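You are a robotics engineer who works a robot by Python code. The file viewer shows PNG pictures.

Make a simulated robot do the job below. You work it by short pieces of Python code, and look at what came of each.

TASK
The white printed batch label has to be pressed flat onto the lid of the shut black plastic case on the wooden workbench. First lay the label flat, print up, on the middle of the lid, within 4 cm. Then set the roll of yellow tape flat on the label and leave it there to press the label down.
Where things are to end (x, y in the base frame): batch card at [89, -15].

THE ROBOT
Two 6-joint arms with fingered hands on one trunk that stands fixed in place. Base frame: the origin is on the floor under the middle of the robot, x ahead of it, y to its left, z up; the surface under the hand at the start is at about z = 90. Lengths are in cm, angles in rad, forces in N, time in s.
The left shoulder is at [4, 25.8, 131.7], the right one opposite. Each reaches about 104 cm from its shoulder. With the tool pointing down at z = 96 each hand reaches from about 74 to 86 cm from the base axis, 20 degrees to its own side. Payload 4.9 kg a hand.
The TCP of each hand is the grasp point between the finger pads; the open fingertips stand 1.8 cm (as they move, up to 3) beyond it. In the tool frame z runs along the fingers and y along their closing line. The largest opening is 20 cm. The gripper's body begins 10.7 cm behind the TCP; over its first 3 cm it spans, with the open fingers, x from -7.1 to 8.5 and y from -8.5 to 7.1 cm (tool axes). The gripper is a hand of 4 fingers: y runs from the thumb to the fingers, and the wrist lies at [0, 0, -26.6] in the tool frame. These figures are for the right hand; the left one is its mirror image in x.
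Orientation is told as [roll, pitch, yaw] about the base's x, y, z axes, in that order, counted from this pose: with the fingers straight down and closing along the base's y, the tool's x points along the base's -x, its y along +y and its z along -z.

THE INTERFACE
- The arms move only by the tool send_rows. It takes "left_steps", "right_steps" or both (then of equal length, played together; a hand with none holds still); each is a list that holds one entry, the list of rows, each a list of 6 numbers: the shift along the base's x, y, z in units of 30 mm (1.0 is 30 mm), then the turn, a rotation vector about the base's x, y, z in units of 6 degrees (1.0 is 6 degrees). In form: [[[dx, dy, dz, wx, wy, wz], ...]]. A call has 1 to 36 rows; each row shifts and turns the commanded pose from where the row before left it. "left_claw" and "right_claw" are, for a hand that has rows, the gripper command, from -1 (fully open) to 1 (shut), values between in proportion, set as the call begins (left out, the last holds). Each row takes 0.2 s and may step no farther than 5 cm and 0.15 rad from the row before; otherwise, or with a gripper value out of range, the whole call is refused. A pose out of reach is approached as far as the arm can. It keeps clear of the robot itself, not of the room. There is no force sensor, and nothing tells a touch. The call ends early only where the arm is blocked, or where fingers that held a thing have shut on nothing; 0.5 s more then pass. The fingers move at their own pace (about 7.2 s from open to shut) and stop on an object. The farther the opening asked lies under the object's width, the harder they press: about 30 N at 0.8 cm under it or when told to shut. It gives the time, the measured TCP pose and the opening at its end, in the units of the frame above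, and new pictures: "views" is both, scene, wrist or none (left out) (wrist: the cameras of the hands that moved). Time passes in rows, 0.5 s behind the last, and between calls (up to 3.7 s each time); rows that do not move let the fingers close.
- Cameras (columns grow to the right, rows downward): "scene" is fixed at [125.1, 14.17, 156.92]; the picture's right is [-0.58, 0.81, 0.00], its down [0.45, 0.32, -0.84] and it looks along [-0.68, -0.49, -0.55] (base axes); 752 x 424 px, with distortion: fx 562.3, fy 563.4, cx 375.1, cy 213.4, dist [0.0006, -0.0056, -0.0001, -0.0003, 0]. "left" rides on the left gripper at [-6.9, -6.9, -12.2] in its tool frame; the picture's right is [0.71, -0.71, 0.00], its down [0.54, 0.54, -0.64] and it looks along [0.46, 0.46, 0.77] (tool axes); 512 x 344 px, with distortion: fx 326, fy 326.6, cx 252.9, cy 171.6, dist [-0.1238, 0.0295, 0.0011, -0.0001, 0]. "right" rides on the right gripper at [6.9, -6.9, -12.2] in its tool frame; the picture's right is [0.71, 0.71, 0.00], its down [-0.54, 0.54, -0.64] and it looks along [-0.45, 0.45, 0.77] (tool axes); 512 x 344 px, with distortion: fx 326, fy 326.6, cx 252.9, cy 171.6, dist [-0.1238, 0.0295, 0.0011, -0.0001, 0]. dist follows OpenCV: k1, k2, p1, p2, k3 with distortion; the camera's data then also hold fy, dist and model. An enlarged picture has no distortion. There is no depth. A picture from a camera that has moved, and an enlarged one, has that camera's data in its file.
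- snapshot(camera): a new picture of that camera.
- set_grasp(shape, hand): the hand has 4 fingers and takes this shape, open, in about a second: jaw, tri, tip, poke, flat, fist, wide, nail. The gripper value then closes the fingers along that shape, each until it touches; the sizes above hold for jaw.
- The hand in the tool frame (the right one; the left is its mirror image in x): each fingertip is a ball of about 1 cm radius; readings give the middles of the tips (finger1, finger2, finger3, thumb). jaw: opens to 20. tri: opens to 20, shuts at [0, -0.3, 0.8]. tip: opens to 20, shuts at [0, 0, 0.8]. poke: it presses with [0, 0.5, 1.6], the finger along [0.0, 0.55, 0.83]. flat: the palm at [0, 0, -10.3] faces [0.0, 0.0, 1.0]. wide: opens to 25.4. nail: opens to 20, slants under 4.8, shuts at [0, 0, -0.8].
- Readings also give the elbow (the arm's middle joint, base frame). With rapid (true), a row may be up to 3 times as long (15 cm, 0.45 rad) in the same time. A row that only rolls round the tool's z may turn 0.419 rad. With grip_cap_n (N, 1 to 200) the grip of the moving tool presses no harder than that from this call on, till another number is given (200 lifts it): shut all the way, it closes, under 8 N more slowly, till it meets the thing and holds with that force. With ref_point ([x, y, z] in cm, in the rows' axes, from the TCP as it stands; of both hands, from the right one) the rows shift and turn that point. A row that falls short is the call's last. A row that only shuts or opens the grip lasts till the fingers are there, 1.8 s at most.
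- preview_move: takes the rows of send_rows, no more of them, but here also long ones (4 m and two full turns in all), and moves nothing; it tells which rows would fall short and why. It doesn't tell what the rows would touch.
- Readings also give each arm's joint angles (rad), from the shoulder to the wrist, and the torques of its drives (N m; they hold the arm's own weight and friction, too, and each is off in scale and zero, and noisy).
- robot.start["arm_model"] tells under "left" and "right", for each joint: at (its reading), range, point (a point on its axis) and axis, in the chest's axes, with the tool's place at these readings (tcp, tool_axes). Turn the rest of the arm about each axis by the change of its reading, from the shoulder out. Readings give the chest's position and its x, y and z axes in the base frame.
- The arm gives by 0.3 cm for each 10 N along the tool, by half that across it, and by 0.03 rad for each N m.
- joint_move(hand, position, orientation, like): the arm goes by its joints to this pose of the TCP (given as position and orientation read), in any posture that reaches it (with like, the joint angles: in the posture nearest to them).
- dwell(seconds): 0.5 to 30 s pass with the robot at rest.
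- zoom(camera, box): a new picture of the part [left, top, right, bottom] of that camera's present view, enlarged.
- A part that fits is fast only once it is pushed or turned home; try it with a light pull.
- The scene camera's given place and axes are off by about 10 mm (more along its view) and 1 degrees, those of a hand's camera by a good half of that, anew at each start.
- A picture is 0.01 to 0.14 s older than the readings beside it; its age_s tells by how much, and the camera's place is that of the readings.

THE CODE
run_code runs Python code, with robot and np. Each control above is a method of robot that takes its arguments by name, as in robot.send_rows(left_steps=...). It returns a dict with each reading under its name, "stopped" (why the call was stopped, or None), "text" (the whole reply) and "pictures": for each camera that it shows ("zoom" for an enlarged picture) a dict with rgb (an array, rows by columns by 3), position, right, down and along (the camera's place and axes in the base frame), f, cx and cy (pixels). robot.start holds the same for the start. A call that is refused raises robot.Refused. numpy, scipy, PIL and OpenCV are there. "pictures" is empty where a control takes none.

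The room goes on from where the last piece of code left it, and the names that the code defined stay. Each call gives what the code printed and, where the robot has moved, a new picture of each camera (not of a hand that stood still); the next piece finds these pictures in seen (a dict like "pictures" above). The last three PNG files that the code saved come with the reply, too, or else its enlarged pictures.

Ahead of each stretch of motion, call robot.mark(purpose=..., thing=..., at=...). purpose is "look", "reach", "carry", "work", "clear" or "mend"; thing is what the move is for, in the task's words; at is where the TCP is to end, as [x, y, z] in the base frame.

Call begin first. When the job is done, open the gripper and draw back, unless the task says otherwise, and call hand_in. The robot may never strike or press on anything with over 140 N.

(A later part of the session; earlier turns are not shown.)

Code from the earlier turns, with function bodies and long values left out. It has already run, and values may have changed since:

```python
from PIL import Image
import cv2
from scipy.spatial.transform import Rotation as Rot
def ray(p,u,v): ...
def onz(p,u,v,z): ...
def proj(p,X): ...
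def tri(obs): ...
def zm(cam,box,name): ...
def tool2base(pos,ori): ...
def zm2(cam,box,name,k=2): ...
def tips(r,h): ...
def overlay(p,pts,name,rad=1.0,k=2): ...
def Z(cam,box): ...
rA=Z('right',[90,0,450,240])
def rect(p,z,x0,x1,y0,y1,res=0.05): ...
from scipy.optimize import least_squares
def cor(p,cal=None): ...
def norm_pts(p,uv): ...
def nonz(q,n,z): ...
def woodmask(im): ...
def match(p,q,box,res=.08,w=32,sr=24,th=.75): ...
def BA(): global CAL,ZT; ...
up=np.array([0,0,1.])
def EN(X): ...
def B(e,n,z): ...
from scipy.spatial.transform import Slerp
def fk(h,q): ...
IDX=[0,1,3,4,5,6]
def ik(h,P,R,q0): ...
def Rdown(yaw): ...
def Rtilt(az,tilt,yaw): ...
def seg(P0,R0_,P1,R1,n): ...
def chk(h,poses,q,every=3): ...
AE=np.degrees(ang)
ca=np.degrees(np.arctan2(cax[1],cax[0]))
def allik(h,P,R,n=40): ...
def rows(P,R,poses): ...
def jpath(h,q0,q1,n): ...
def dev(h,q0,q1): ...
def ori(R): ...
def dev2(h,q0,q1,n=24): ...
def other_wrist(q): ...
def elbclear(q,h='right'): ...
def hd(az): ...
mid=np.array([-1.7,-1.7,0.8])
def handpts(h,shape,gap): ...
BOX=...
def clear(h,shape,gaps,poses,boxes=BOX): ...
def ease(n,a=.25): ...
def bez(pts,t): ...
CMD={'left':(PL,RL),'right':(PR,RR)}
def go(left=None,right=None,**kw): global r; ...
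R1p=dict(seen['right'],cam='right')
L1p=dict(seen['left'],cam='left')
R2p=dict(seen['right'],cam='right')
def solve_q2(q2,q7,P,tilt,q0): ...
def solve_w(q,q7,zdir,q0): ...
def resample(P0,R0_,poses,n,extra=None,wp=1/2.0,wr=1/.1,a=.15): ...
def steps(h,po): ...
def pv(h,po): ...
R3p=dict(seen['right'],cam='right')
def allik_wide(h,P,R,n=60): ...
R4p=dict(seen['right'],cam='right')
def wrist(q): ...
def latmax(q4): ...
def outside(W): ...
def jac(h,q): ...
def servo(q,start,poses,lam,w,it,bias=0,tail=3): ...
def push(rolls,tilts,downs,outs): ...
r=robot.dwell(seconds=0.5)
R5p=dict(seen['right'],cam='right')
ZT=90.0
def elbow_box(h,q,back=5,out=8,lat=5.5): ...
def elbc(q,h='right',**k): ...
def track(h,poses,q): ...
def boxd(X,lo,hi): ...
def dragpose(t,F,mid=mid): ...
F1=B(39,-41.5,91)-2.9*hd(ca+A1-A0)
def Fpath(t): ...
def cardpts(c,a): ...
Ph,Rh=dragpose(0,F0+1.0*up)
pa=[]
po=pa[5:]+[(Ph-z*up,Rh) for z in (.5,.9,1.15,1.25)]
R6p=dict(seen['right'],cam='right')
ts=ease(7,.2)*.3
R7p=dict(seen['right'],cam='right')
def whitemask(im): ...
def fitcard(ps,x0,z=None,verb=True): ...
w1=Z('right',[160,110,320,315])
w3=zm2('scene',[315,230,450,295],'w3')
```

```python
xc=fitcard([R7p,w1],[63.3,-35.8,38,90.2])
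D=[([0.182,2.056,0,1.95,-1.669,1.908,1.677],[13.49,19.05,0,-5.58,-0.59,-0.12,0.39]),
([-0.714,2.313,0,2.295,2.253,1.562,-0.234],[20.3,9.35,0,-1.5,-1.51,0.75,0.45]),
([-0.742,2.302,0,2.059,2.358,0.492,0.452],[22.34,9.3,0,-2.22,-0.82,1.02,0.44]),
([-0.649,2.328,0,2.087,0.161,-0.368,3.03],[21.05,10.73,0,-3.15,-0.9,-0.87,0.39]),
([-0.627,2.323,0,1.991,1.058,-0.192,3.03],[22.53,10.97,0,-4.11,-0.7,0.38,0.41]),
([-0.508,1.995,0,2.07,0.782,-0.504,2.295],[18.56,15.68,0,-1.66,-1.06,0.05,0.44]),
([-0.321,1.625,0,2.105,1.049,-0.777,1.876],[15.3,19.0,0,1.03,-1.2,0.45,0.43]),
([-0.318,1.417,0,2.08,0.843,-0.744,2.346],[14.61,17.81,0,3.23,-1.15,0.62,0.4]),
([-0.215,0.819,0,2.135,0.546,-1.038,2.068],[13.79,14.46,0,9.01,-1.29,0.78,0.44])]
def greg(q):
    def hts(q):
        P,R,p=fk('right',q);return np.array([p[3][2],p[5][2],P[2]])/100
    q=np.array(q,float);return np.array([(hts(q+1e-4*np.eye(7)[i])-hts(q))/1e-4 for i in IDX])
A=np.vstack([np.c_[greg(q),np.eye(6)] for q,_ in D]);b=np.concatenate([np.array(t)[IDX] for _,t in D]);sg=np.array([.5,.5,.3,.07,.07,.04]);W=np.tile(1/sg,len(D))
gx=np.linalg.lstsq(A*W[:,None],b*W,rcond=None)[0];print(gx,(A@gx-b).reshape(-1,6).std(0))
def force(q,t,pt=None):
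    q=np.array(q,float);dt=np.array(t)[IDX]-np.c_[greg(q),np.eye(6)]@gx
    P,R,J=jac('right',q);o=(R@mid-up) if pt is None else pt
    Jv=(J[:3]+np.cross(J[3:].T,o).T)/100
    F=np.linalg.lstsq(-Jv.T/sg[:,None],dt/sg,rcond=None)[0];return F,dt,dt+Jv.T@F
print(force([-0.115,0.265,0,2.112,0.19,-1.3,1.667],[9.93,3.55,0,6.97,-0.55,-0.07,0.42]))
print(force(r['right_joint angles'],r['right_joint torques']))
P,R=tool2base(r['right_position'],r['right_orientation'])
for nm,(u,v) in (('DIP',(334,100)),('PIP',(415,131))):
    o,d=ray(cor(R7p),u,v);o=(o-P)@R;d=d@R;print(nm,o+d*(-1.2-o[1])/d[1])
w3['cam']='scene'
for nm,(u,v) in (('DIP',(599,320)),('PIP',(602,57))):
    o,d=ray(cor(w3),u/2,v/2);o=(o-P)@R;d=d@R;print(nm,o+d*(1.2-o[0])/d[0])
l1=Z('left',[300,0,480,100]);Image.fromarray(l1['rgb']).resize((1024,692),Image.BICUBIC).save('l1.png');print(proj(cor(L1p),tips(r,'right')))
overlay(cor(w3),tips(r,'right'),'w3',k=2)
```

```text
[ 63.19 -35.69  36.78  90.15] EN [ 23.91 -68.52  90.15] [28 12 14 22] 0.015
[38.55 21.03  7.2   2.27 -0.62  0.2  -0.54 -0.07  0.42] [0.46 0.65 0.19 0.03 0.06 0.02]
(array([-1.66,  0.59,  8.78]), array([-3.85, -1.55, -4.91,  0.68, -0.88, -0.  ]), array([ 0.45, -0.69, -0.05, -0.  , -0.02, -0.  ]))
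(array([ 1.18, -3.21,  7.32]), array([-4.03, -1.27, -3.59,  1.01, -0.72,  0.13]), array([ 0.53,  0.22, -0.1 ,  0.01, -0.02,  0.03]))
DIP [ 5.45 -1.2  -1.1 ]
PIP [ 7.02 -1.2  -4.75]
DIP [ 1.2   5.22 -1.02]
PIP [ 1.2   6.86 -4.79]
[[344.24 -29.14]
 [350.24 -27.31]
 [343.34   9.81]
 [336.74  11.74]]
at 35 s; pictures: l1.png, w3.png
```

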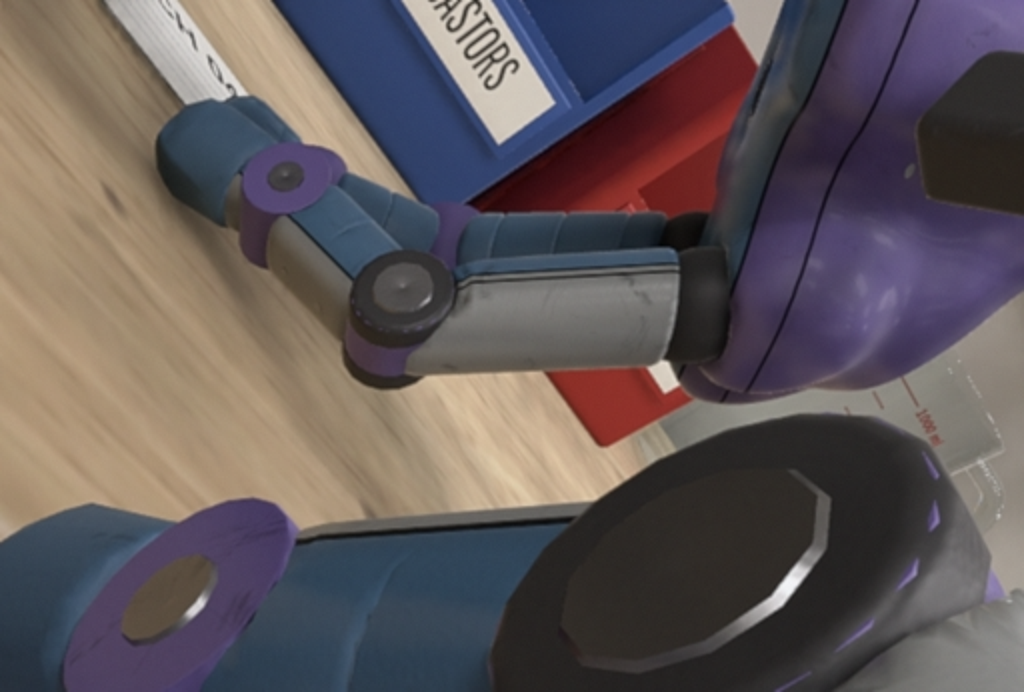

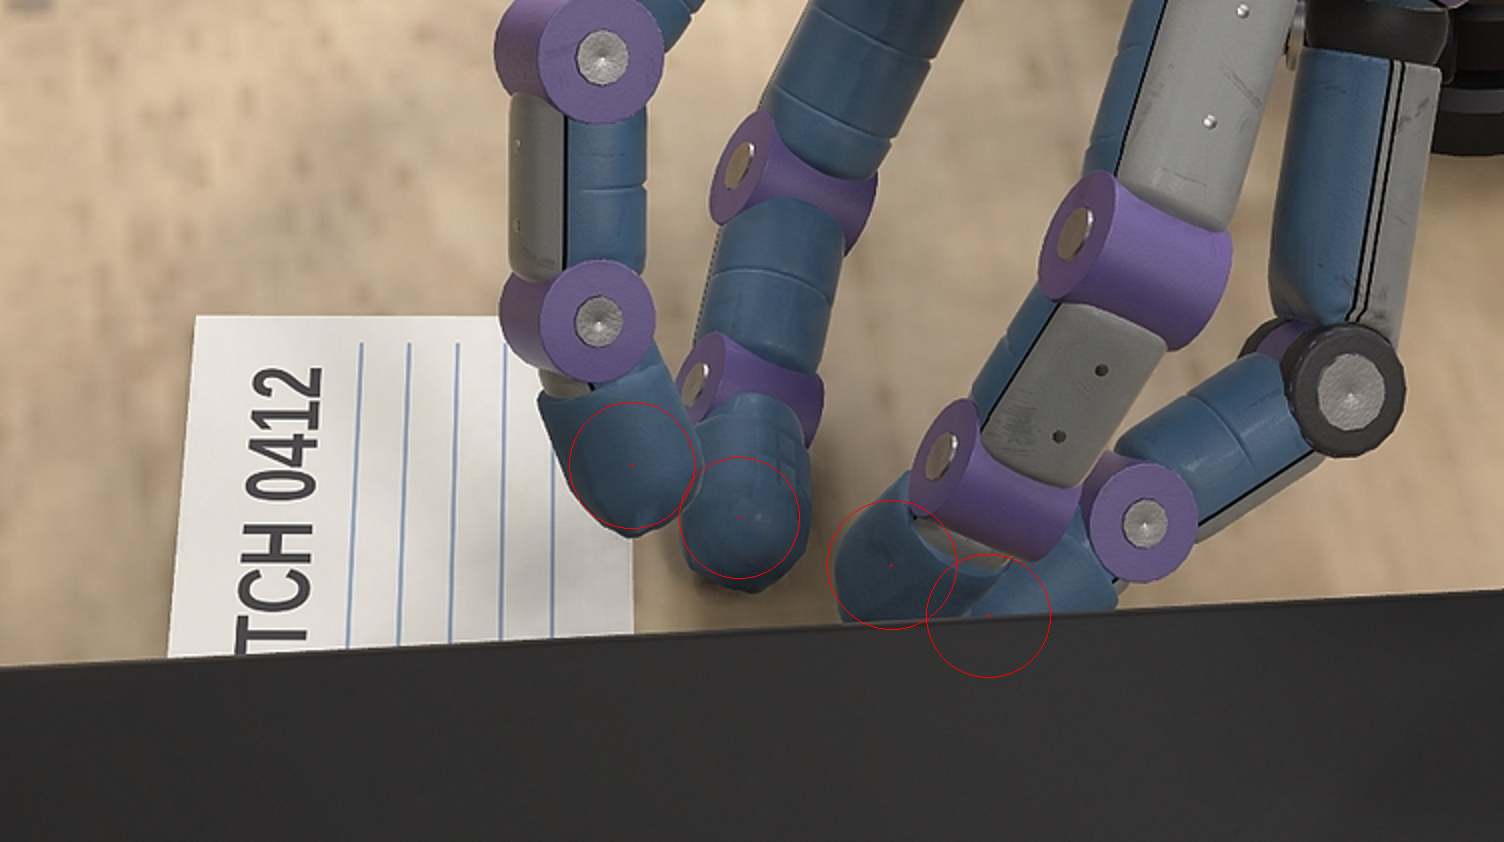

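```python
def fchain(gap):
    b=np.array([5.8,-11.7]);t=np.array([gap/2+1,.8]);sl=np.radians(np.interp(gap,[0,4.8,12,20],[56,45,24,-7]))
    dp=t+2.65*np.array([np.sin(sl),-np.cos(sl)]);v=dp-b;L=min(np.linalg.norm(v),10.99);u=v/np.linalg.norm(v)
    a=(6.95**2-4.1**2+L*L)/(2*L);return [b,b+a*u+np.sqrt(6.95**2-a*a)*np.array([u[1],-u[0]]),dp,t]
print(fchain(4.8),fchain(0))
def handpts(h,shape,gap):
    S=[]
    for k,d in enumerate(([1,0],[0,1],[-1,0],[0,-1])):
        b=np.array([5.8,-11.7])
        ch=[b,np.array([14.5,-1.3])] if shape=='tip' and k in(0,2) else [b,np.array([5.8,1.9])] if shape=='flat' else fchain(gap)
        for a,c in zip(ch[:-1],ch[1:]):
            for t in np.linspace(0,1,int(np.linalg.norm(c-a))+2)[:-1]:
                p=a+(c-a)*t;S.append([p[0]*d[0],p[0]*d[1],p[1],1.4 if np.linalg.norm(p-ch[-1])>2 else 1.1])
        p=ch[-1];S.append([p[0]*d[0],p[0]*d[1],p[1],1.0])
    for a in np.arange(12)*np.pi/6: S.append([4.5*np.cos(a),4.5*np.sin(a),-13.4,3.0])
    S+=[[0,0,-20,4],[0,0,-26.6,7],[7.3 if h=='right' else -7.3,-7.3,-13,2.4]]
    return np.array(S)
cc=np.array([xc[0],xc[1],90.]);ca=xc[2]
mid=np.array([-2.9,-2.9,1.9]);A0,A1=-12,66
def dragpose(t,F):
    az=A0+(A1-A0)*t;R=Rtilt(az,float(bez([[48],[40],[44],[47]],t)[0]),az-135);return F-R@mid,R
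def foff(a): return -2.4*hd(a)-.15*hd(a+90)
F0=cc+foff(ca)+up;F1=B(39,-41.9,91)+foff(ca+A1-A0)
def Fpath(t): return bez([F0,B(28,-61,91),B(26,-46.5,91),F1],t)
Pc,Rc=CMD['right'];qR=np.array(r['right_joint angles'])
Ph,Rh=dragpose(0,F0+2.5*up)
sl=Slerp([0,1],Rot.from_matrix([Rc,Rh]))
pa=[(bez([Pc,Pc+5*up,Ph],t),sl(t*t).as_matrix()) for t in np.clip(ease(7,.2),0,1)]
print(EN([p for p,_ in pa]),clear('right','jaw',4.8,pa),steps('right',pa))
Q=track('right',pa,qR);print(np.array([elbc(q,back=4.5,out=6.3) for q in Q]))
ts=np.linspace(0,1,17);dg=[dragpose(t,Fpath(t)) for t in ts]
Q=track('right',dg,Q[-1]);print('drag',Q[:,1],np.array([elbc(q,back=4.5,out=6.3) for q in Q]));print(clear('right','flat',0,dg),pv('right',pa+dg))
print(min(boxd(EN(cardpts(Fpath(t)-foff(ca+78*t),ca+78*t)),*BOX['case']).min() for t in ts))
def hh(pr_,shr,gr,pl_,shl,gl):
    a=handpts('right',shr,gr);b=handpts('left',shl,gl);X=a[:,:3]@pr_[1].T+pr_[0];Y=b[:,:3]@pl_[1].T+pl_[0]
    return (np.linalg.norm(X[:,None]-Y[None],axis=2)-a[:,3:]-b[:,3]).min()
print('hand-hand',min(hh(d,'flat',0,CMD['left'],'tip',5) for d in dg))
```

```text
[array([  5.8, -11.7]), array([ 6.9 , -4.84]), array([ 5.27, -1.07]), array([3.4, 0.8])] [array([  5.8, -11.7]), array([ 4.75, -4.83]), array([ 3.2 , -0.68]), array([1. , 0.8])]
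[[ 26.67 -61.68  93.78]
 [ 26.43 -62.11  95.2 ]
 [ 25.94 -63.    96.31]
 [ 25.19 -64.35  97.12]
 [ 24.19 -66.15  97.63]
 [ 22.93 -68.42  97.83]
 [ 22.3  -69.55  97.82]] {'bench': (0.5, 0), 'case': (8.19, 0), 'handle': (18.4, 0), 'bin': (13.93, 6), 'castor': (3.21, 0), 'pin': (4.22, 0)} (np.float64(2.6), np.float64(0.084))
[2.96 2.46 1.85 1.19 1.24 1.3  1.31]
drag [ 0.39  0.38  0.36  0.35  0.34  0.32  0.3   0.27  0.24  0.21  0.18  0.14
  0.1   0.06  0.02 -0.02 -0.05] [1.66 1.52 1.5  1.35 1.22 1.43 1.71 2.16 2.49 2.89 3.33 3.71 3.98 4.24
 4.32 4.33 4.32]
{'bench': (0.0, 0), 'case': (1.7, 12), 'handle': (3.9, 16), 'bin': (13.09, 0), 'castor': (4.55, 7), 'pin': (5.75, 0)} every row is in reach
2.9944686556119313
hand-hand 5.693833614779038
at 35 s; pictures: scene
```

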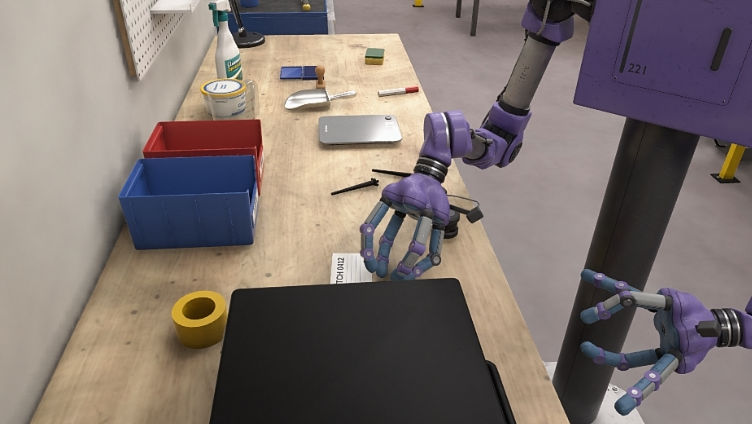

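```python
robot.mark(purpose='mend',thing='white printed batch label',at=dragpose(0,F0)[0].tolist())
go(right=pa)
r=robot.set_grasp(shape='flat',hand='right');print(r['right_position'],r['right_fingertips'],r['right_finger_gap']);print(EN(tips(r,'right')))
D.append((r['right_joint angles'],r['right_joint torques']));print(force(*D[-1]))
```

```text
stopped None t 37.3
right pos [ 62.75 -37.57  97.81] EN [ 22.33 -69.65  97.81] err [ 0.09 -0.05 -0.01] [0.23 0.09 0.25] gap 4.75
 q [0.037, 0.419, 0.0, 2.128, 0.627, -1.602, 1.665] tau [16.73, 7.03, -0.54, 10.23, -1.14, 0.72, 0.42]
 tips [[3.37, -0.01, 0.76], [0.01, 3.32, 0.83], [-3.43, 0.04, 0.79], [0.01, -3.43, 0.8]]
[[ 25.53 -69.94  99.07]
 [ 21.77 -72.81  98.99]
 [ 19.76 -70.3   95.49]
 [ 23.66 -67.36  95.49]]
["right joints allow a turn about the tool's z of: [1.222, -4.538]"]
[62.76, -37.56, 97.83] [[3.28, 0.47, 1.8], [-0.13, 3.5, 1.82], [-3.15, 0.25, 1.87], [0.0, 2.6, -0.83]] 19.55
[[ 25.8  -70.94  98.6 ]
 [ 22.06 -73.54  98.38]
 [ 20.43 -71.1   95.05]
 [ 21.24 -71.24  99.75]]
(array([ 0.05,  0.16, -0.1 ]), array([-0.21, -0.17,  0.07, -0.05, -0.01, -0.06]), array([-0.25, -0.25,  0.06,  0.  ,  0.02, -0.05]))
at 38 s; pictures: scene, right
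```

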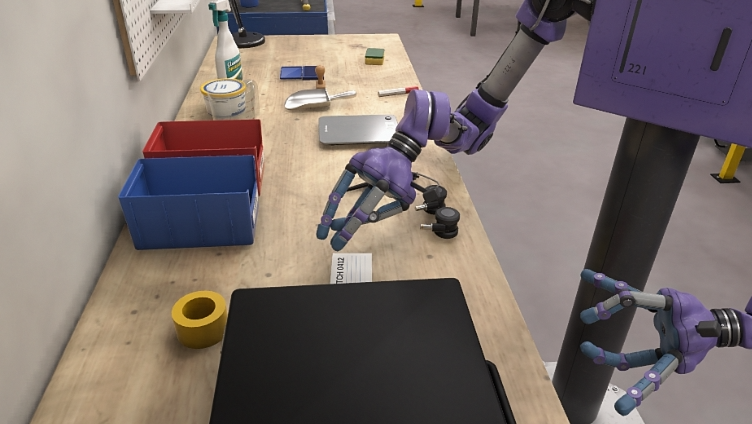

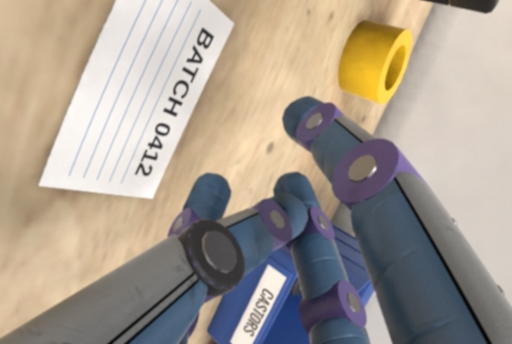

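```python
R8p=dict(seen['right'],cam='right');xc=fitcard([R8p],xc)
FT=np.array(r['right_fingertips']);print(FT)
_hp=handpts
def handpts(h,shape,gap):
    if shape!='flat': return _hp(h,shape,gap)
    S=[]
    for ch in ([[5.8,0,-11.7],FT[0]],[[0,5.8,-11.7],FT[1]],[[-5.8,0,-11.7],FT[2]],[[0,-5.8,-11.7],[0,-2.6,-5.3],FT[3]]):
        ch=np.array(ch,float)
        for a,c in zip(ch[:-1],ch[1:]):
            for t in np.linspace(0,1,int(np.linalg.norm(c-a))+2)[:-1]:
                p=a+(c-a)*t;S.append([*p,1.4 if np.linalg.norm(p-ch[-1])>2 else 1.1])
        S.append([*ch[-1],1.0])
    return np.vstack([S,_hp(h,'jaw',5)[-15:]])
cc=np.array([xc[0],xc[1],90.]);ca=xc[2]
mid=(FT[0]+FT[2])/2
def dragpose(t,F):
    az=A0+(A1-A0)*t;R=Rtilt(az,float(bez(TS,t)[0]),az-90)
    d=R@(FT[0]-FT[2]);R=Rot.from_rotvec(-hd(az)*np.arcsin(d[2]/np.linalg.norm(d))).as_matrix()@R
    return F-R@mid,R
def foff(a): return -2.7*hd(a)
def Fpath(t): return bez([F0,B(29.5,-63,91),B(26.5,-46.5,91),F1],t)
Pc,Rc=CMD['right'];qR=np.array(r['right_joint angles'])
for A0,A1,TS in((-14,66,[[42],[36],[42],[46]]),(-14,66,[[46],[40],[42],[46]]),(-20,64,[[42],[36],[42],[46]])):
    F0=cc+foff(ca)+up;F1=B(39,-41.6,91)+foff(ca+A1-A0)
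    Ph,Rh=dragpose(0,F0+1.0*up);print(Rh@(FT[0]-FT[2]))
    pa=seg(Pc,Rc,Ph,Rh,8);print(clear('right','flat',0,pa),steps('right',pa))
    dg=[dragpose(t,Fpath(t)) for t in ts]
    Q=track('right',dg,qR);print('drag',Q[:,1],np.array([elbc(q,back=4.5,out=6.3) for q in Q]));print(clear('right','flat',0,dg),pv('right',pa+dg))
    print(min(boxd(EN(cardpts(Fpath(t)-foff(ca+80*t),ca+80*t)),*BOX['case']).min() for t in ts),'hand-hand',min(hh(d,'flat',0,CMD['left'],'tip',5) for d in dg))
```

```text
[ 63.18 -35.71  36.73  90.12] EN [ 23.88 -68.53  90.12] [ 4 10 14 14] 0.003
[[ 3.28  0.47  1.8 ]
 [-0.13  3.5   1.82]
 [-3.15  0.25  1.87]
 [ 0.    2.6  -0.83]]
[1.67 6.21 0.  ]
{'bench': (1.0, 7), 'case': (13.38, 0), 'handle': (23.04, 0), 'bin': (15.23, 0), 'castor': (2.33, 7), 'pin': (3.75, 7)} (np.float64(0.71), np.float64(0.099))
drag [0.33 0.32 0.31 0.31 0.3  0.29 0.28 0.27 0.26 0.24 0.22 0.2  0.17 0.13
 0.1  0.06 0.03] [2.16 2.01 1.98 2.06 2.26 2.45 2.69 3.04 3.28 3.6  3.8  3.96 4.01 3.98
 3.79 3.54 3.26]
{'bench': (-0.0, 16), 'case': (3.29, 16), 'handle': (8.99, 16), 'bin': (16.5, 0), 'castor': (0.39, 7), 'pin': (2.85, 0)} every row is in reach
1.9838827875531067 hand-hand 9.527044575312326
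[1.66 6.22 0.  ]
{'bench': (1.0, 7), 'case': (13.39, 0), 'handle': (23.01, 0), 'bin': (15.23, 0), 'castor': (1.58, 7), 'pin': (2.75, 7)} (np.float64(0.72), np.float64(0.098))
drag [0.32 0.32 0.32 0.32 0.32 0.31 0.31 0.3  0.28 0.26 0.24 0.21 0.17 0.14
 0.1  0.06 0.03] [3.04 2.86 2.79 2.78 2.83 2.93 3.09 3.33 3.48 3.71 3.84 3.98 3.99 3.96
 3.77 3.53 3.26]
{'bench': (-0.0, 16), 'case': (3.29, 16), 'handle': (8.99, 16), 'bin': (16.49, 0), 'castor': (-0.22, 7), 'pin': (1.87, 0)} every row is in reach
1.9838827875531067 hand-hand 9.527044575312326
[2.31 6.01 0.  ]
{'bench': (1.0, 7), 'case': (13.37, 0), 'handle': (22.85, 0), 'bin': (15.22, 0), 'castor': (3.89, 7), 'pin': (3.57, 7)} (np.float64(0.71), np.float64(0.091))
drag [0.22 0.22 0.22 0.22 0.21 0.21 0.21 0.2  0.19 0.18 0.17 0.15 0.13 0.1
 0.07 0.04 0.01] [2.84 2.74 2.77 2.9  3.13 3.34 3.62 3.95 4.23 4.48 4.7  4.75 4.75 4.64
 4.36 4.02 3.59]
{'bench': (-0.0, 16), 'case': (3.28, 16), 'handle': (8.9, 16), 'bin': (16.72, 0), 'castor': (1.27, 7), 'pin': (2.62, 0)} every row is in reach
1.9608911969283511 hand-hand 9.40968070611305
at 38 s; pictures: scene
```

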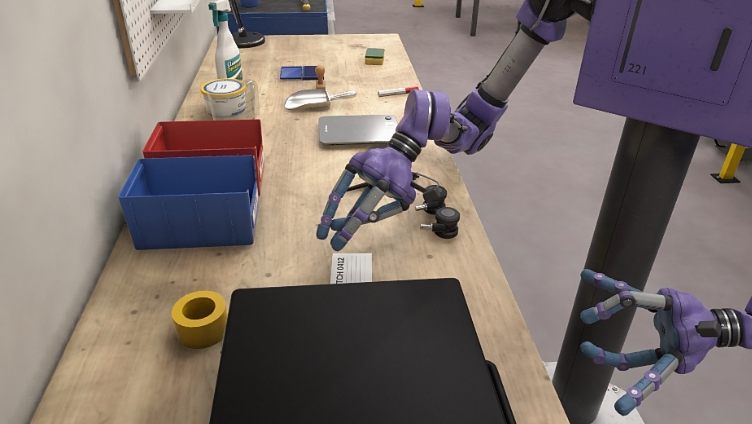

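```python
A0,A1,TS=-20,63,[[38],[28],[35],[45]]
F0=cc+foff(ca)+up;F1=B(39,-41.6,91)+foff(ca+A1-A0)
Ph,Rh=dragpose(0,F0+1.0*up)
pa=resample(Pc,Rc,seg(Pc,Rc,Ph,Rh,8),8)+[(Ph-z*up,Rh) for z in (.5,.9,1.1)]
dg=[dragpose(t,Fpath(t)) for t in ts]
Q=track('right',pa+dg,qR);el=np.array([elbc(q,back=4.5,out=6.3) for q in Q]);print(el);c=clear('right','flat',0,dg);v=pv('right',pa+dg);print(c,v,steps('right',pa))
if el.min()>1 and c['castor'][0]>2 and v.startswith('every'):
    go(right=pa);print(force(r['right_joint angles'],r['right_joint torques']))
```

```text
[1.26 1.26 1.2  1.09 0.91 1.15 1.45 1.72 1.8  1.89 1.94 1.91 1.75 1.73
 1.87 2.21 2.48 3.01 3.44 3.98 4.48 4.87 5.17 5.28 5.18 4.91 4.46 3.96]
{'bench': (-0.0, 16), 'case': (3.36, 16), 'handle': (8.97, 16), 'bin': (16.73, 0), 'castor': (2.83, 8), 'pin': (3.66, 0)} every row is in reach (np.float64(0.79), np.float64(0.105))
at 38 s; pictures: scene
```

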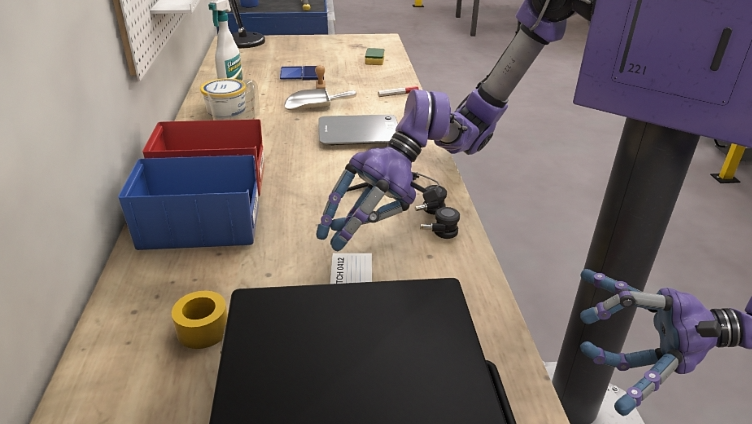

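```python
go(right=pa);print(force(r['right_joint angles'],r['right_joint torques']))
```

```text
stopped None t 40.9
right pos [ 59.62 -36.86  92.5 ] EN [ 20.45 -67.05  92.5 ] err [-0.06  0.01  0.37] [-0.01 -0.47 -0.11] gap 19.55
 q [0.042, 0.237, 0.0, 2.084, 0.538, -1.826, 0.974] tau [12.07, 2.93, -0.39, 7.48, -0.58, -0.02, 0.33]
 tips [[3.22, 0.76, 1.88], [-0.08, 3.62, 1.89], [-3.13, 0.52, 1.92], [-0.03, 2.74, -1.08]]
[[ 24.09 -67.07  91.41]
 [ 22.31 -70.6   93.27]
 [ 18.44 -69.96  91.4 ]
 [ 21.19 -68.32  95.05]]
["right joints allow a turn about the tool's z of: [1.92, -3.84]"]
(array([-0.56,  0.16,  7.24]), array([-4.55, -1.63, -3.54,  0.46, -0.49, -0.09]), array([-0.66, -0.87,  0.12, -0.05,  0.03, -0.09]))
at 41 s; pictures: scene, right
```

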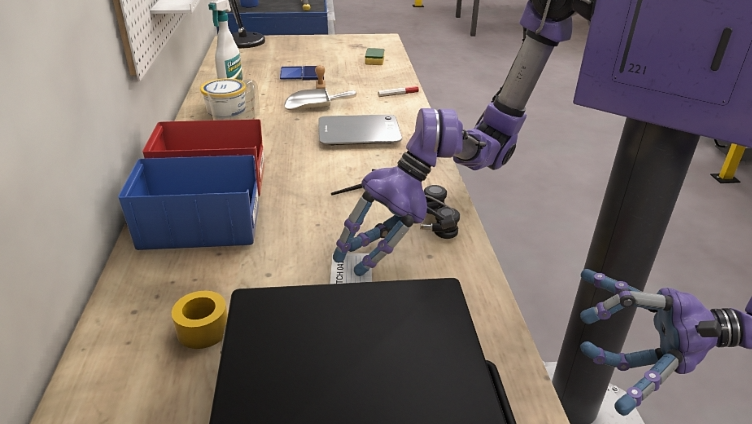

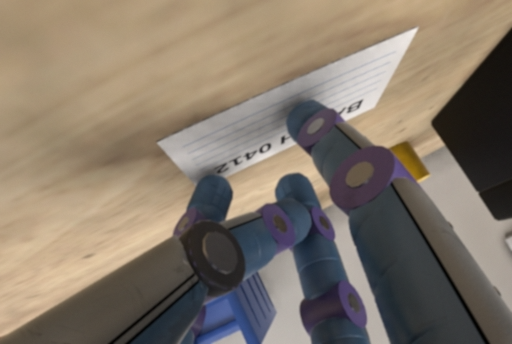

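```python
R9p=dict(seen['right'],cam='right')
robot.mark(purpose='work',thing='white printed batch label',at=dragpose(1,F1)[0].tolist())
go(right=[dragpose(t,Fpath(t)-.1*up) for t in (.012,.04,.075,.1)]);print(force(r['right_joint angles'],r['right_joint torques']))
```

```text
stopped None t 42.2
right pos [ 60.14 -34.29  92.56] EN [ 22.53 -65.46  92.56] err [ 0.08 -0.08  0.37] [-0.33 -0.66 -0.49] gap 0.03
 q [0.068, 0.216, 0.0, 2.077, 0.625, -1.861, 0.855] tau [12.78, 1.29, -0.27, 7.29, 0.51, 0.19, 0.37]
 tips [[2.26, 0.44, 1.68], [-0.04, 3.76, 1.97], [-3.32, 0.45, 1.81], [0.0, 2.93, -1.26]]
[[ 25.12 -65.22  91.39]
 [ 25.01 -68.85  93.19]
 [ 20.69 -68.61  91.47]
 [ 23.57 -66.71  95.31]]
["right joints allow a turn about the tool's z of: [2.094, -3.84]"]
(array([ 1.01, -3.45,  7.72]), array([-4.37, -2.71, -3.68,  1.4 , -0.34, -0.05]), array([ 0.49, -0.48, -0.1 , -0.  , -0.02, -0.05]))
at 42 s; pictures: scene, right
```

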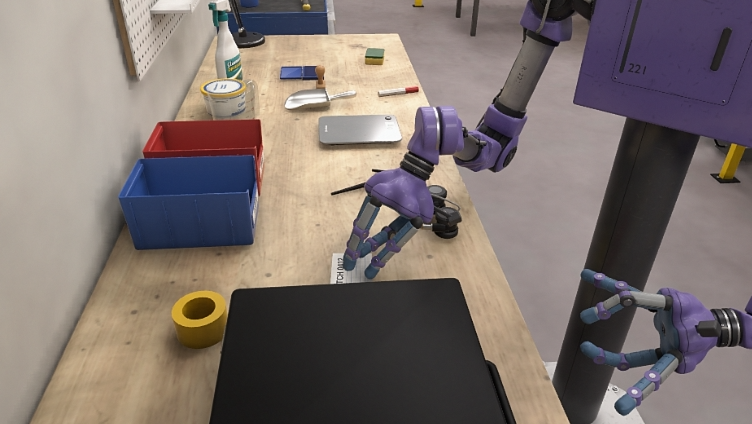

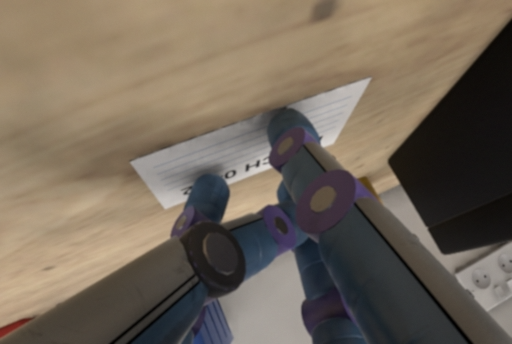

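```python
R10p=dict(seen['right'],cam='right');xc=fitcard([R10p],xc,z=90.15);fitcard([R9p],xc,z=90.15)
cc=np.array([xc[0],xc[1],90.]);ca=xc[2]
qR=np.array(r['right_joint angles'])
PAIR=(1,2);mid=(FT[1]+FT[2])/2;print(np.linalg.norm(FT[1]-FT[2]))
def ppose(F,az,tl):
    R=Rtilt(az,tl,az+135)
    d=FT[1]-FT[2];R=R@Rot.from_euler('z',np.pi/4-np.arctan2(d[1],d[0])).as_matrix()
    return F-R@mid,R
print(ppose(cc,90,40)[1]@(FT[1]-FT[2]))
for F in (B(23.5,-74.5,91),B(25,-68,91),B(29,-55,91),B(35,-44.5,91)):
  print(EN(F))
  for tl in (20,28,36,44,52):
    row=[]
    for az in (70,80,90,100,108,116):
        po=ppose(F,az,tl);q,e=ik('right',*po,[0.5,0.4,0,1.6,1.7,-2.2,1.8]);c=clear('right','flat',0,[po])
        row.append('%4.1f q2%5.2f q6%5.2f b%4.1f c%4.1f|'%(e,q[1],q[5],c['bin'][0],c['case'][0]))
    print(tl,' '.join(row))
```

```text
[ 63.18 -35.63  36.93  90.15] EN [ 23.94 -68.47  90.15] [14 10 14  5] 0.014
[ 63.23 -35.85  36.85  90.15] EN [ 23.83 -68.67  90.15] [14 14  9  8] 0.013
4.436823187822567
[ 4.44 -0.03  0.04]
[ 23.5 -74.5  91. ]
20  0.0 q2 0.44 q6-2.36 b 6.4 c10.5|  0.0 q2 0.43 q6-2.45 b 6.2 c10.6|  0.0 q2 0.41 q6-2.55 b 6.2 c10.7|  0.0 q2 0.39 q6-2.66 b 6.0 c10.9|  0.0 q2 0.38 q6-2.75 b 6.1 c11.1|  0.0 q2 0.36 q6-2.85 b 6.4 c10.8|
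28  0.0 q2 0.51 q6-2.23 b 4.8 c10.9|  0.0 q2 0.49 q6-2.36 b 4.2 c10.9|  0.0 q2 0.46 q6-2.49 b 4.3 c11.1|  0.0 q2 0.43 q6-2.63 b 4.1 c11.3|  0.0 q2 0.40 q6-2.74 b 4.3 c11.5|  0.0 q2 0.38 q6-2.85 b 4.5 c11.2|
36  0.0 q2 0.57 q6-2.11 b 3.1 c11.2|  0.0 q2 0.53 q6-2.28 b 2.6 c11.2|  0.0 q2 0.49 q6-2.45 b 2.6 c11.3|  0.0 q2 0.45 q6-2.61 b 2.4 c11.6|  0.0 q2 0.42 q6-2.71 b 2.8 c11.8|  0.0 q2 0.39 q6-2.75 b 2.9 c11.6|
44  0.0 q2 0.61 q6-2.01 b 1.8 c11.5|  0.0 q2 0.57 q6-2.22 b 1.3 c11.5|  0.0 q2 0.52 q6-2.43 b 1.1 c11.6|  0.0 q2 0.47 q6-2.60 b 1.0 c11.8|  0.0 q2 0.42 q6-2.49 b 1.3 c12.1|  1.4 q2 0.40 q6-2.58 b 1.7 c11.9|
52  0.0 q2 0.64 q6-1.94 b 0.8 c11.9|  0.0 q2 0.58 q6-2.20 b 0.3 c11.9|  0.0 q2 0.53 q6-2.44 b-0.5 c11.9|  0.4 q2 0.47 q6-2.48 b-0.2 c12.1|  2.1 q2 0.45 q6-2.58 b 0.1 c12.3|  3.6 q2 0.43 q6-2.70 b 0.8 c12.2|
[ 25. -68.  91.]
20  0.0 q2 0.38 q6-2.45 b12.8 c 9.1|  0.0 q2 0.37 q6-2.55 b12.4 c 9.1|  0.0 q2 0.35 q6-2.67 b12.2 c 9.2|  0.0 q2 0.33 q6-2.83 b12.3 c 9.4|  0.9 q2 0.33 q6-2.86 b12.1 c 9.6|  2.1 q2 0.32 q6-2.86 b12.2 c 9.3|
28  0.0 q2 0.46 q6-2.26 b11.1 c 9.4|  0.0 q2 0.44 q6-2.40 b10.7 c 9.4|  0.0 q2 0.42 q6-2.55 b10.3 c 9.6|  0.0 q2 0.39 q6-2.74 b10.3 c 9.8|  0.6 q2 0.37 q6-2.86 b10.2 c10.0|  2.2 q2 0.35 q6-2.86 b10.4 c 9.8|
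36  0.0 q2 0.54 q6-2.09 b 9.6 c 9.7|  0.0 q2 0.51 q6-2.26 b 8.9 c 9.7|  0.0 q2 0.47 q6-2.46 b 7.9 c 9.8|  0.0 q2 0.43 q6-2.68 b 7.5 c10.1|  0.4 q2 0.40 q6-2.86 b 7.7 c10.3|  2.4 q2 0.37 q6-2.86 b 8.3 c10.1|
44  0.0 q2 0.60 q6-1.94 b 7.5 c10.0|  0.0 q2 0.55 q6-2.16 b 5.8 c10.0|  0.0 q2 0.50 q6-2.40 b 4.6 c10.1|  0.0 q2 0.45 q6-2.66 b 4.0 c10.3|  0.5 q2 0.41 q6-2.86 b 4.3 c10.6|  2.0 q2 0.35 q6-2.86 b 5.3 c10.4|
52  0.0 q2 0.64 q6-1.83 b 4.7 c10.4|  0.0 q2 0.58 q6-2.09 b 2.5 c10.4|  0.0 q2 0.52 q6-2.37 b 1.1 c10.4|  0.0 q2 0.46 q6-2.67 b 0.6 c10.6|  0.6 q2 0.42 q6-2.86 b 1.1 c10.8|  0.3 q2 0.37 q6-2.86 b 2.5 c10.7|
[ 29. -55.  91.]
20  0.0 q2 0.10 q6-2.72 b26.1 c 5.1|  0.0 q2 0.11 q6-2.86 b25.9 c 5.1|  1.2 q2 0.13 q6-2.86 b25.4 c 5.2|  2.5 q2 0.14 q6-2.86 b25.1 c 5.4|  3.6 q2 0.14 q6-2.86 b25.1 c 5.6|  4.8 q2 0.14 q6-2.86 b25.2 c 5.7|
28  0.0 q2 0.22 q6-2.44 b23.8 c 5.4|  0.0 q2 0.22 q6-2.56 b22.6 c 5.4|  0.0 q2 0.21 q6-2.73 b21.7 c 5.6|  0.9 q2 0.21 q6-2.86 b21.3 c 5.8|  2.5 q2 0.21 q6-2.86 b21.2 c 6.0|  4.2 q2 0.21 q6-2.86 b21.4 c 6.1|
36  0.0 q2 0.34 q6-2.17 b21.0 c 5.7|  0.0 q2 0.32 q6-2.32 b19.3 c 5.7|  0.0 q2 0.30 q6-2.51 b18.0 c 5.8|  0.0 q2 0.27 q6-2.76 b17.3 c 6.1|  1.4 q2 0.26 q6-2.86 b17.2 c 6.3|  3.6 q2 0.25 q6-2.86 b17.5 c 6.3|
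44  0.0 q2 0.44 q6-1.94 b18.5 c 6.0|  0.0 q2 0.41 q6-2.12 b16.2 c 6.0|  0.0 q2 0.37 q6-2.34 b14.4 c 6.1|  0.0 q2 0.32 q6-2.61 b13.4 c 6.3|  0.4 q2 0.29 q6-2.86 b13.3 c 6.6|  3.1 q2 0.28 q6-2.86 b13.7 c 6.5|
52  0.0 q2 0.51 q6-1.74 b16.2 c 6.5|  0.0 q2 0.47 q6-1.97 b13.4 c 6.4|  0.0 q2 0.42 q6-2.23 b11.0 c 6.4|  0.0 q2 0.36 q6-2.52 b 9.6 c 6.6|  0.0 q2 0.32 q6-2.83 b 9.4 c 6.8|  2.9 q2 0.30 q6-2.86 b10.1 c 6.7|
[ 35.  -44.5  91. ]
20  0.0 q2-0.30 q6-2.80 b37.6 c 4.5|  0.8 q2-0.28 q6-2.86 b36.9 c 4.0|  2.1 q2-0.25 q6-2.86 b36.4 c 3.3|  3.4 q2-0.24 q6-2.86 b36.1 c 2.8|  4.5 q2-0.23 q6-2.86 b36.1 c 2.5|  5.6 q2-0.23 q6-2.86 b36.2 c 1.9|
28  0.0 q2-0.19 q6-2.61 b34.5 c 5.0|  0.0 q2-0.15 q6-2.76 b33.4 c 4.3|  0.7 q2-0.13 q6-2.86 b32.6 c 3.6|  2.4 q2-0.10 q6-2.86 b32.1 c 2.5|  3.8 q2-0.09 q6-2.86 b32.1 c 1.8|  5.3 q2-0.09 q6-2.86 b32.3 c 1.2|
36  0.0 q2-0.07 q6-2.38 b31.6 c 5.1|  0.0 q2-0.04 q6-2.51 b29.9 c 4.9|  0.0 q2-0.02 q6-2.68 b28.8 c 3.9|  0.6 q2-0.02 q6-2.86 b28.2 c 2.8|  2.4 q2-0.01 q6-2.86 b28.1 c 1.7|  4.3 q2-0.01 q6-2.86 b28.5 c 0.7|
44  0.0 q2 0.05 q6-2.14 b28.9 c 5.4|  0.0 q2 0.07 q6-2.28 b26.7 c 5.0|  0.0 q2 0.07 q6-2.45 b25.2 c 4.5|  0.0 q2 0.06 q6-2.68 b24.4 c 3.1|  0.8 q2 0.05 q6-2.86 b24.3 c 2.0|  3.2 q2 0.05 q6-2.86 b24.8 c 0.6|
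52  0.0 q2 0.15 q6-1.91 b26.5 c 5.5|  0.0 q2 0.16 q6-2.07 b23.8 c 5.2|  0.0 q2 0.15 q6-2.27 b21.9 c 4.6|  0.0 q2 0.13 q6-2.51 b20.8 c 3.7|  0.0 q2 0.10 q6-2.77 b20.7 c 2.2|  2.1 q2 0.09 q6-2.86 b21.3 c 0.8|
at 42 s; pictures: none, as the robot has not moved
```

```python
def simpush(path,x0,c,mu,half=2.22,rr=.8):
    "path: rows of (e,n,heading deg) of the middle between the tips; x: label (e,n,axis angle rad)"
    x=np.array(x0,float);M=np.array([1,1,1/c**2]);prev=None;out=[]
    for e,n_,h in path:
        t=np.array([-np.sin(np.radians(h)),np.cos(np.radians(h))]);Fs=[np.array([e,n_])+sg*half*t for sg in(1,-1)]
        if prev is not None:
            Rm=np.array([[np.cos(x[2]),-np.sin(x[2])],[np.sin(x[2]),np.cos(x[2])]]);cs=[]
            for f,f0 in zip(Fs,prev):
                l=Rm.T@(f0-x[:2]);cp=np.clip(l,[-6.35,-3.81],[6.35,3.81]);d=np.linalg.norm(cp-l)
                if d>rr+.5 or d<1e-6:continue
                nn=Rm@(cp-l)/d;tt=np.array([-nn[1],nn[0]]);p=Rm@cp
                cs.append((np.r_[nn,p[0]*nn[1]-p[1]*nn[0]],np.r_[tt,p[0]*tt[1]-p[1]*tt[0]],(f-f0)@nn+rr-d,(f-f0)@tt))
            dx=np.zeros(3);lam=np.zeros((len(cs),2))
            for _ in range(25):
                for i,(Jn,Jt,bn,bt) in enumerate(cs):
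                    ln=max(0,lam[i,0]+(bn-Jn@dx)/(Jn@(M*Jn)));dx+=M*Jn*(ln-lam[i,0]);lam[i,0]=ln
                    lt=np.clip(lam[i,1]+(bt-Jt@dx)/(Jt@(M*Jt)),-mu*ln,mu*ln);dx+=M*Jt*(lt-lam[i,1]);lam[i,1]=lt
            x+=dx
        prev=Fs;out.append(x.copy())
    return np.array(out)
x0=[*EN(cc)[:2],np.radians(ca-AE)]
def ppath(t):
    p=bez([[22.9,-74.7],[24.3,-66],[27.5,-50],[35.0,-44.3]],t)
    az=float(bez([[108],[92],[100],[73]],t)[0]);tl=float(bez([[30],[42],[44],[44]],t)[0])
    return p[0],p[1],az,tl
tt_=np.linspace(0,1,241);path=[(e,n_,az-AE) for e,n_,az,tl in map(ppath,tt_)]
for c_ in (4,5,7.4):
    for mu in (.15,.3,.7):
        o=simpush(path,x0,c_,mu)
        cl=min(boxd(EN(cardpts(B(x[0],x[1],91),np.degrees(x[2])+AE)),*BOX['case']).min() for x in o[::6])
        x=o[-1];print(c_,mu,x[:2],round(np.degrees(x[2])),'case',round(cl,1),'mismatch',np.array([np.degrees(o[i,2])+90-path[i][2] for i in range(0,241,30)]).round(),'offset',round((np.array(path[-1][:2])-x[:2])@[np.cos(x[2]),np.sin(x[2])],2))
```

```text
4 0.15 [ 39.67 -43.09] -58 case 0.5 mismatch [19. 11.  0.  0.  0.  0.  0. -0. -0.] offset -1.43
4 0.3 [ 38.7  -41.52] -58 case 2.0 mismatch [19. 13.  0.  0. -0. -0. -0. -0.  0.] offset 0.42
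4 0.7 [ 38.71 -41.53] -58 case 2.0 mismatch [19. 13. -0. -0. -0. -0. -0. -0. -0.] offset 0.41
5 0.15 [ 39.59 -42.95] -58 case 0.6 mismatch [19. 14.  4.  0.  0.  0.  0. -0. -0.] offset -1.26
5 0.3 [ 38.75 -41.59] -58 case 1.9 mismatch [19. 16.  4. -0. -0. -0. -0. -0.  0.] offset 0.34
5 0.7 [ 38.71 -41.53] -58 case 2.0 mismatch [19. 16.  4. -0. -0. -0. -0. -0. -0.] offset 0.41
7.4 0.15 [ 39.09 -42.13] -58 case 1.6 mismatch [19. 19. 14.  8. -0. -0. -0. -0.  0.] offset -0.32
7.4 0.3 [ 38.7  -41.43] -57 case 2.0 mismatch [19. 19. 14.  7. -0. -0. -0. -0.  1.] offset 0.39
7.4 0.7 [ 38.7  -41.43] -57 case 2.0 mismatch [19. 19. 14.  7. -0. -0. -0. -0.  1.] offset 0.39
at 42 s; pictures: none, as the robot has not moved
```

```python
def ppath(t):
    p=bez([[22.9,-74.7],[24.1,-66],[26.8,-49.5],[35.0,-44.4]],t)
    az=float(bez([[108],[92],[100],[73]],t)[0]);tl=float(bez([[30],[42],[44],[44]],t)[0])
    return p[0],p[1],az,tl
def pushpose(t,z=90.97):
    e,n_,az,tl=ppath(t);return ppose(B(e,n_,z),az,tl)
Pc,Rc=CMD['right'];Ph,Rh=pushpose(0,92)
sl=Slerp([0,1],Rot.from_matrix([Rc,Rh]))
pd=[(bez([Pc,Pc+3.5*up,Ph+2*up,Ph],t),sl(np.clip((t-.08)/.87,0,1)).as_matrix()) for t in np.linspace(0,1,41)[1:]]
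pa=resample(Pc,Rc,pd,14,wp=1/1.2)+[pushpose(0,z) for z in (91.5,91.15,90.97)]
dg=[pushpose(t) for t in ts]
Q=track('right',pa+dg,qR);el=np.array([elbc(q,back=4.5,out=6.3) for q in Q]);print(el,np.array([elbclear(q) for q in Q]));print(Q[:,5],Q[:,6])
print([round(min((FT@R.T+P)[:,2]),1) for P,R in pa])
print(clear('right','flat',0,pa),clear('right','flat',0,dg),pv('right',pa+dg),steps('right',pa),'hand-hand',min(hh(d,'flat',0,CMD['left'],'tip',5) for d in dg))
```

```text
[ 1.64  0.59  0.55  0.72  0.7   1.95  3.22  4.54  5.96  7.54  9.36 11.53
 13.58 13.93 13.86 13.82 13.8  13.8  12.12 10.49  8.96  7.56  6.28  5.1
  4.02  3.02  2.07  1.28  1.28  1.11  1.04  0.54  1.38  2.61] [ 9.59  8.54  7.93  8.63  9.9  11.17 12.45 13.76 15.13 16.62 18.29 20.22
 22.   22.28 22.18 22.12 22.08 22.08 20.57 19.09 17.7  16.4  15.21 14.1
 13.06 12.08 11.13 10.21  9.32  8.5   8.1   8.35  9.39 11.2 ]
[-1.88 -1.97 -2.09 -2.19 -2.28 -2.36 -2.43 -2.5  -2.57 -2.64 -2.71 -2.78
 -2.82 -2.8  -2.78 -2.76 -2.75 -2.75 -2.76 -2.74 -2.71 -2.67 -2.63 -2.58
 -2.53 -2.48 -2.43 -2.39 -2.36 -2.32 -2.29 -2.25 -2.22 -2.18] [0.86 0.93 1.05 1.14 1.23 1.3  1.36 1.41 1.46 1.51 1.55 1.59 1.6  1.58
 1.54 1.52 1.51 1.51 1.62 1.7  1.76 1.8  1.83 1.85 1.88 1.9  1.92 1.94
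 1.97 2.   2.02 2.05 2.08 2.1 ]
[np.float64(91.3), np.float64(91.9), np.float64(92.3), np.float64(92.6), np.float64(92.9), np.float64(93.1), np.float64(93.2), np.float64(93.2), np.float64(93.2), np.float64(93.1), np.float64(92.9), np.float64(92.6), np.float64(92.3), np.float64(92.0), np.float64(91.5), np.float64(91.1), np.float64(90.9)]
{'bench': (-0.05, 16), 'case': (12.16, 16), 'handle': (24.07, 0), 'bin': (3.28, 16), 'castor': (4.58, 0), 'pin': (4.47, 0)} {'bench': (-0.05, 3), 'case': (5.35, 16), 'handle': (9.84, 16), 'bin': (3.28, 0), 'castor': (6.12, 13), 'pin': (6.45, 10)} every row is in reach (np.float64(0.9), np.float64(0.102)) hand-hand 11.79616742786718
at 42 s; pictures: scene
```

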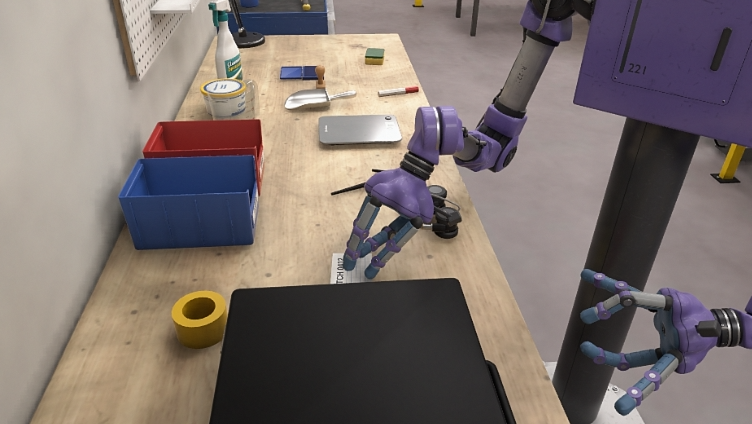

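```python
robot.mark(purpose='mend',thing='white printed batch label',at=pa[-1][0].tolist())
go(right=pa);print(force(r['right_joint angles'],r['right_joint torques']))
```

```text
stopped None t 46.1
right pos [ 65.91 -39.93  94.03] EN [ 23.14 -73.5   94.03] err [ 0.02 -0.02  0.22] [-0.04 -0.07  0.15] gap 19.57
 q [0.869, 0.421, 0.0, 0.866, 1.955, -2.758, 1.52] tau [27.98, 6.08, -0.54, 9.11, -0.11, 0.35, 0.37]
 tips [[3.2, 0.46, 1.91], [0.08, 3.38, 1.91], [-3.16, 0.23, 1.93], [-0.06, 2.62, -0.86]]
[[ 26.52 -72.    93.39]
 [ 25.08 -75.41  91.26]
 [ 20.86 -73.81  91.12]
 [ 24.08 -76.09  93.86]]
["right joints allow a turn about the tool's z of: [1.396, -4.538]"]
(array([-1.46, -0.71,  6.05]), array([-3.49, -1.39, -1.32, -0.35, -0.16, -0.05]), array([-0.31, -0.1 ,  0.27,  0.01, -0.02, -0.01]))
at 46 s; pictures: scene, right
```

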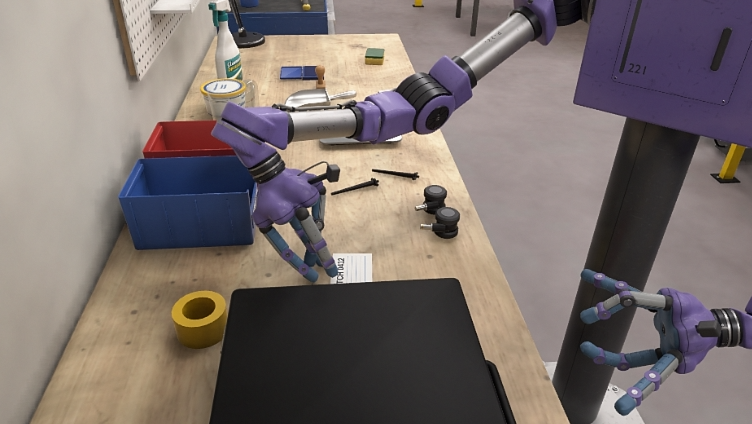

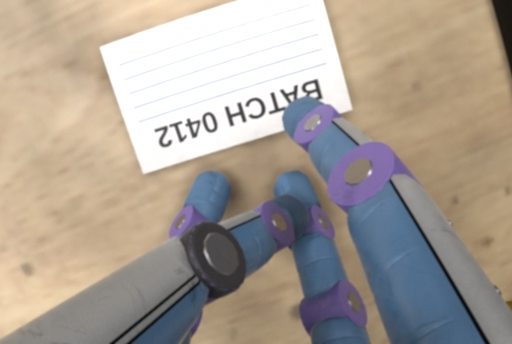

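```python
robot.mark(purpose='work',thing='white printed batch label',at=pushpose(1)[0].tolist())
go(right=[pushpose(t,91.02) for t in ease(9,.2)*.25]);print(force(r['right_joint angles'],r['right_joint torques']))
```

```text
stopped None t 48.4
right pos [ 62.08 -33.81  94.24] EN [ 24.31 -66.38  94.24] err [ 0.1  -0.22  0.25] [-0.26 -0.1  -0.06] gap 19.57
 q [0.634, 0.45, 0.0, 1.21, 2.19, -2.684, 1.812] tau [23.74, 6.52, -0.58, 8.04, 0.21, 0.31, 0.39]
 tips [[3.2, 0.46, 1.91], [0.03, 3.58, 2.07], [-3.3, 0.3, 1.96], [-0.03, 2.82, -1.02]]
[[ 27.91 -65.35  93.94]
 [ 26.2  -68.35  91.14]
 [ 22.11 -66.09  91.1 ]
 [ 24.91 -69.3   93.89]]
["right joints allow a turn about the tool's z of: [1.222, -4.712]"]
(array([ 1.35, -2.34,  6.62]), array([-4.19, -2.37, -1.95, -0.29, -0.49, -0.03]), array([ 0.25, -0.38,  0.03,  0.07, -0.11, -0.07]))
at 48 s; pictures: scene, right
```

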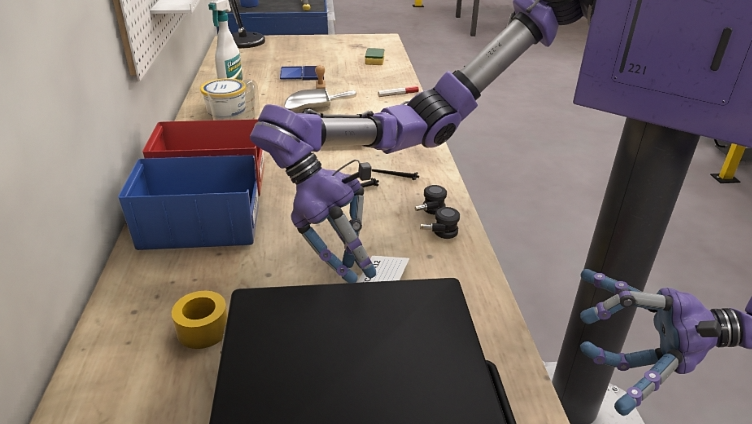

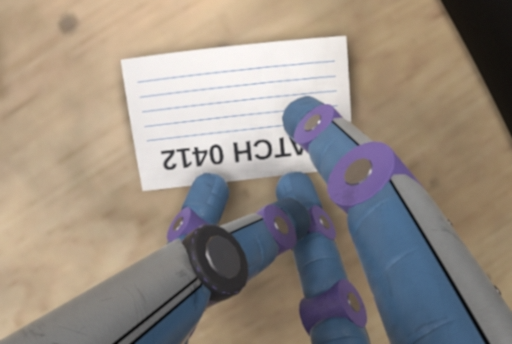

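```python
def expect(t):
    e,n_,az,tl=ppath(t);c=B(e,n_,90.15)+4.4*hd(az);return [c[0],c[1],az-90,90.15]
xc=fitcard([dict(seen['right'],cam='right')],np.array(expect(.25))+[0,0,4,0]);print(expect(.25))
go(right=[pushpose(t,91.04) for t in .25+ease(17,.2)*.63]);print(force(r['right_joint angles'],r['right_joint torques']))
```

```text
[ 61.14 -30.39  17.45  90.63] EN [ 25.86 -63.19  90.63] [10 14 14  6] 0.012
[np.float64(61.642634812735515), np.float64(-30.05588693988504), 9.578125, 90.15]
stopped None t 52.3
right pos [ 54.92 -13.34  94.37] EN [ 32.44 -46.28  94.37] err [ 0.03 -0.12  0.28] [ 0.12 -0.01  0.1 ] gap 19.57
 q [0.241, 0.195, 0.0, 1.843, 1.801, -2.257, 2.063] tau [16.37, 2.17, -0.38, 7.34, -0.54, 0.26, 0.32]
 tips [[3.2, 0.46, 1.91], [-0.16, 3.43, 1.73], [-3.32, 0.37, 1.8], [0.01, 2.66, -1.09]]
[[ 36.2  -46.41  94.41]
 [ 33.56 -48.48  91.42]
 [ 30.64 -45.19  91.21]
 [ 32.13 -49.1   93.9 ]]
["right joints allow a turn about the tool's z of: [0.873, -5.061]"]
(array([-2.42, -2.5 ,  9.45]), array([-4.31, -0.22, -3.03, -1.14, -0.78, -0.1 ]), array([-0.49, -0.07,  0.28,  0.  , -0.01, -0.05]))
at 52 s; pictures: scene, right
```

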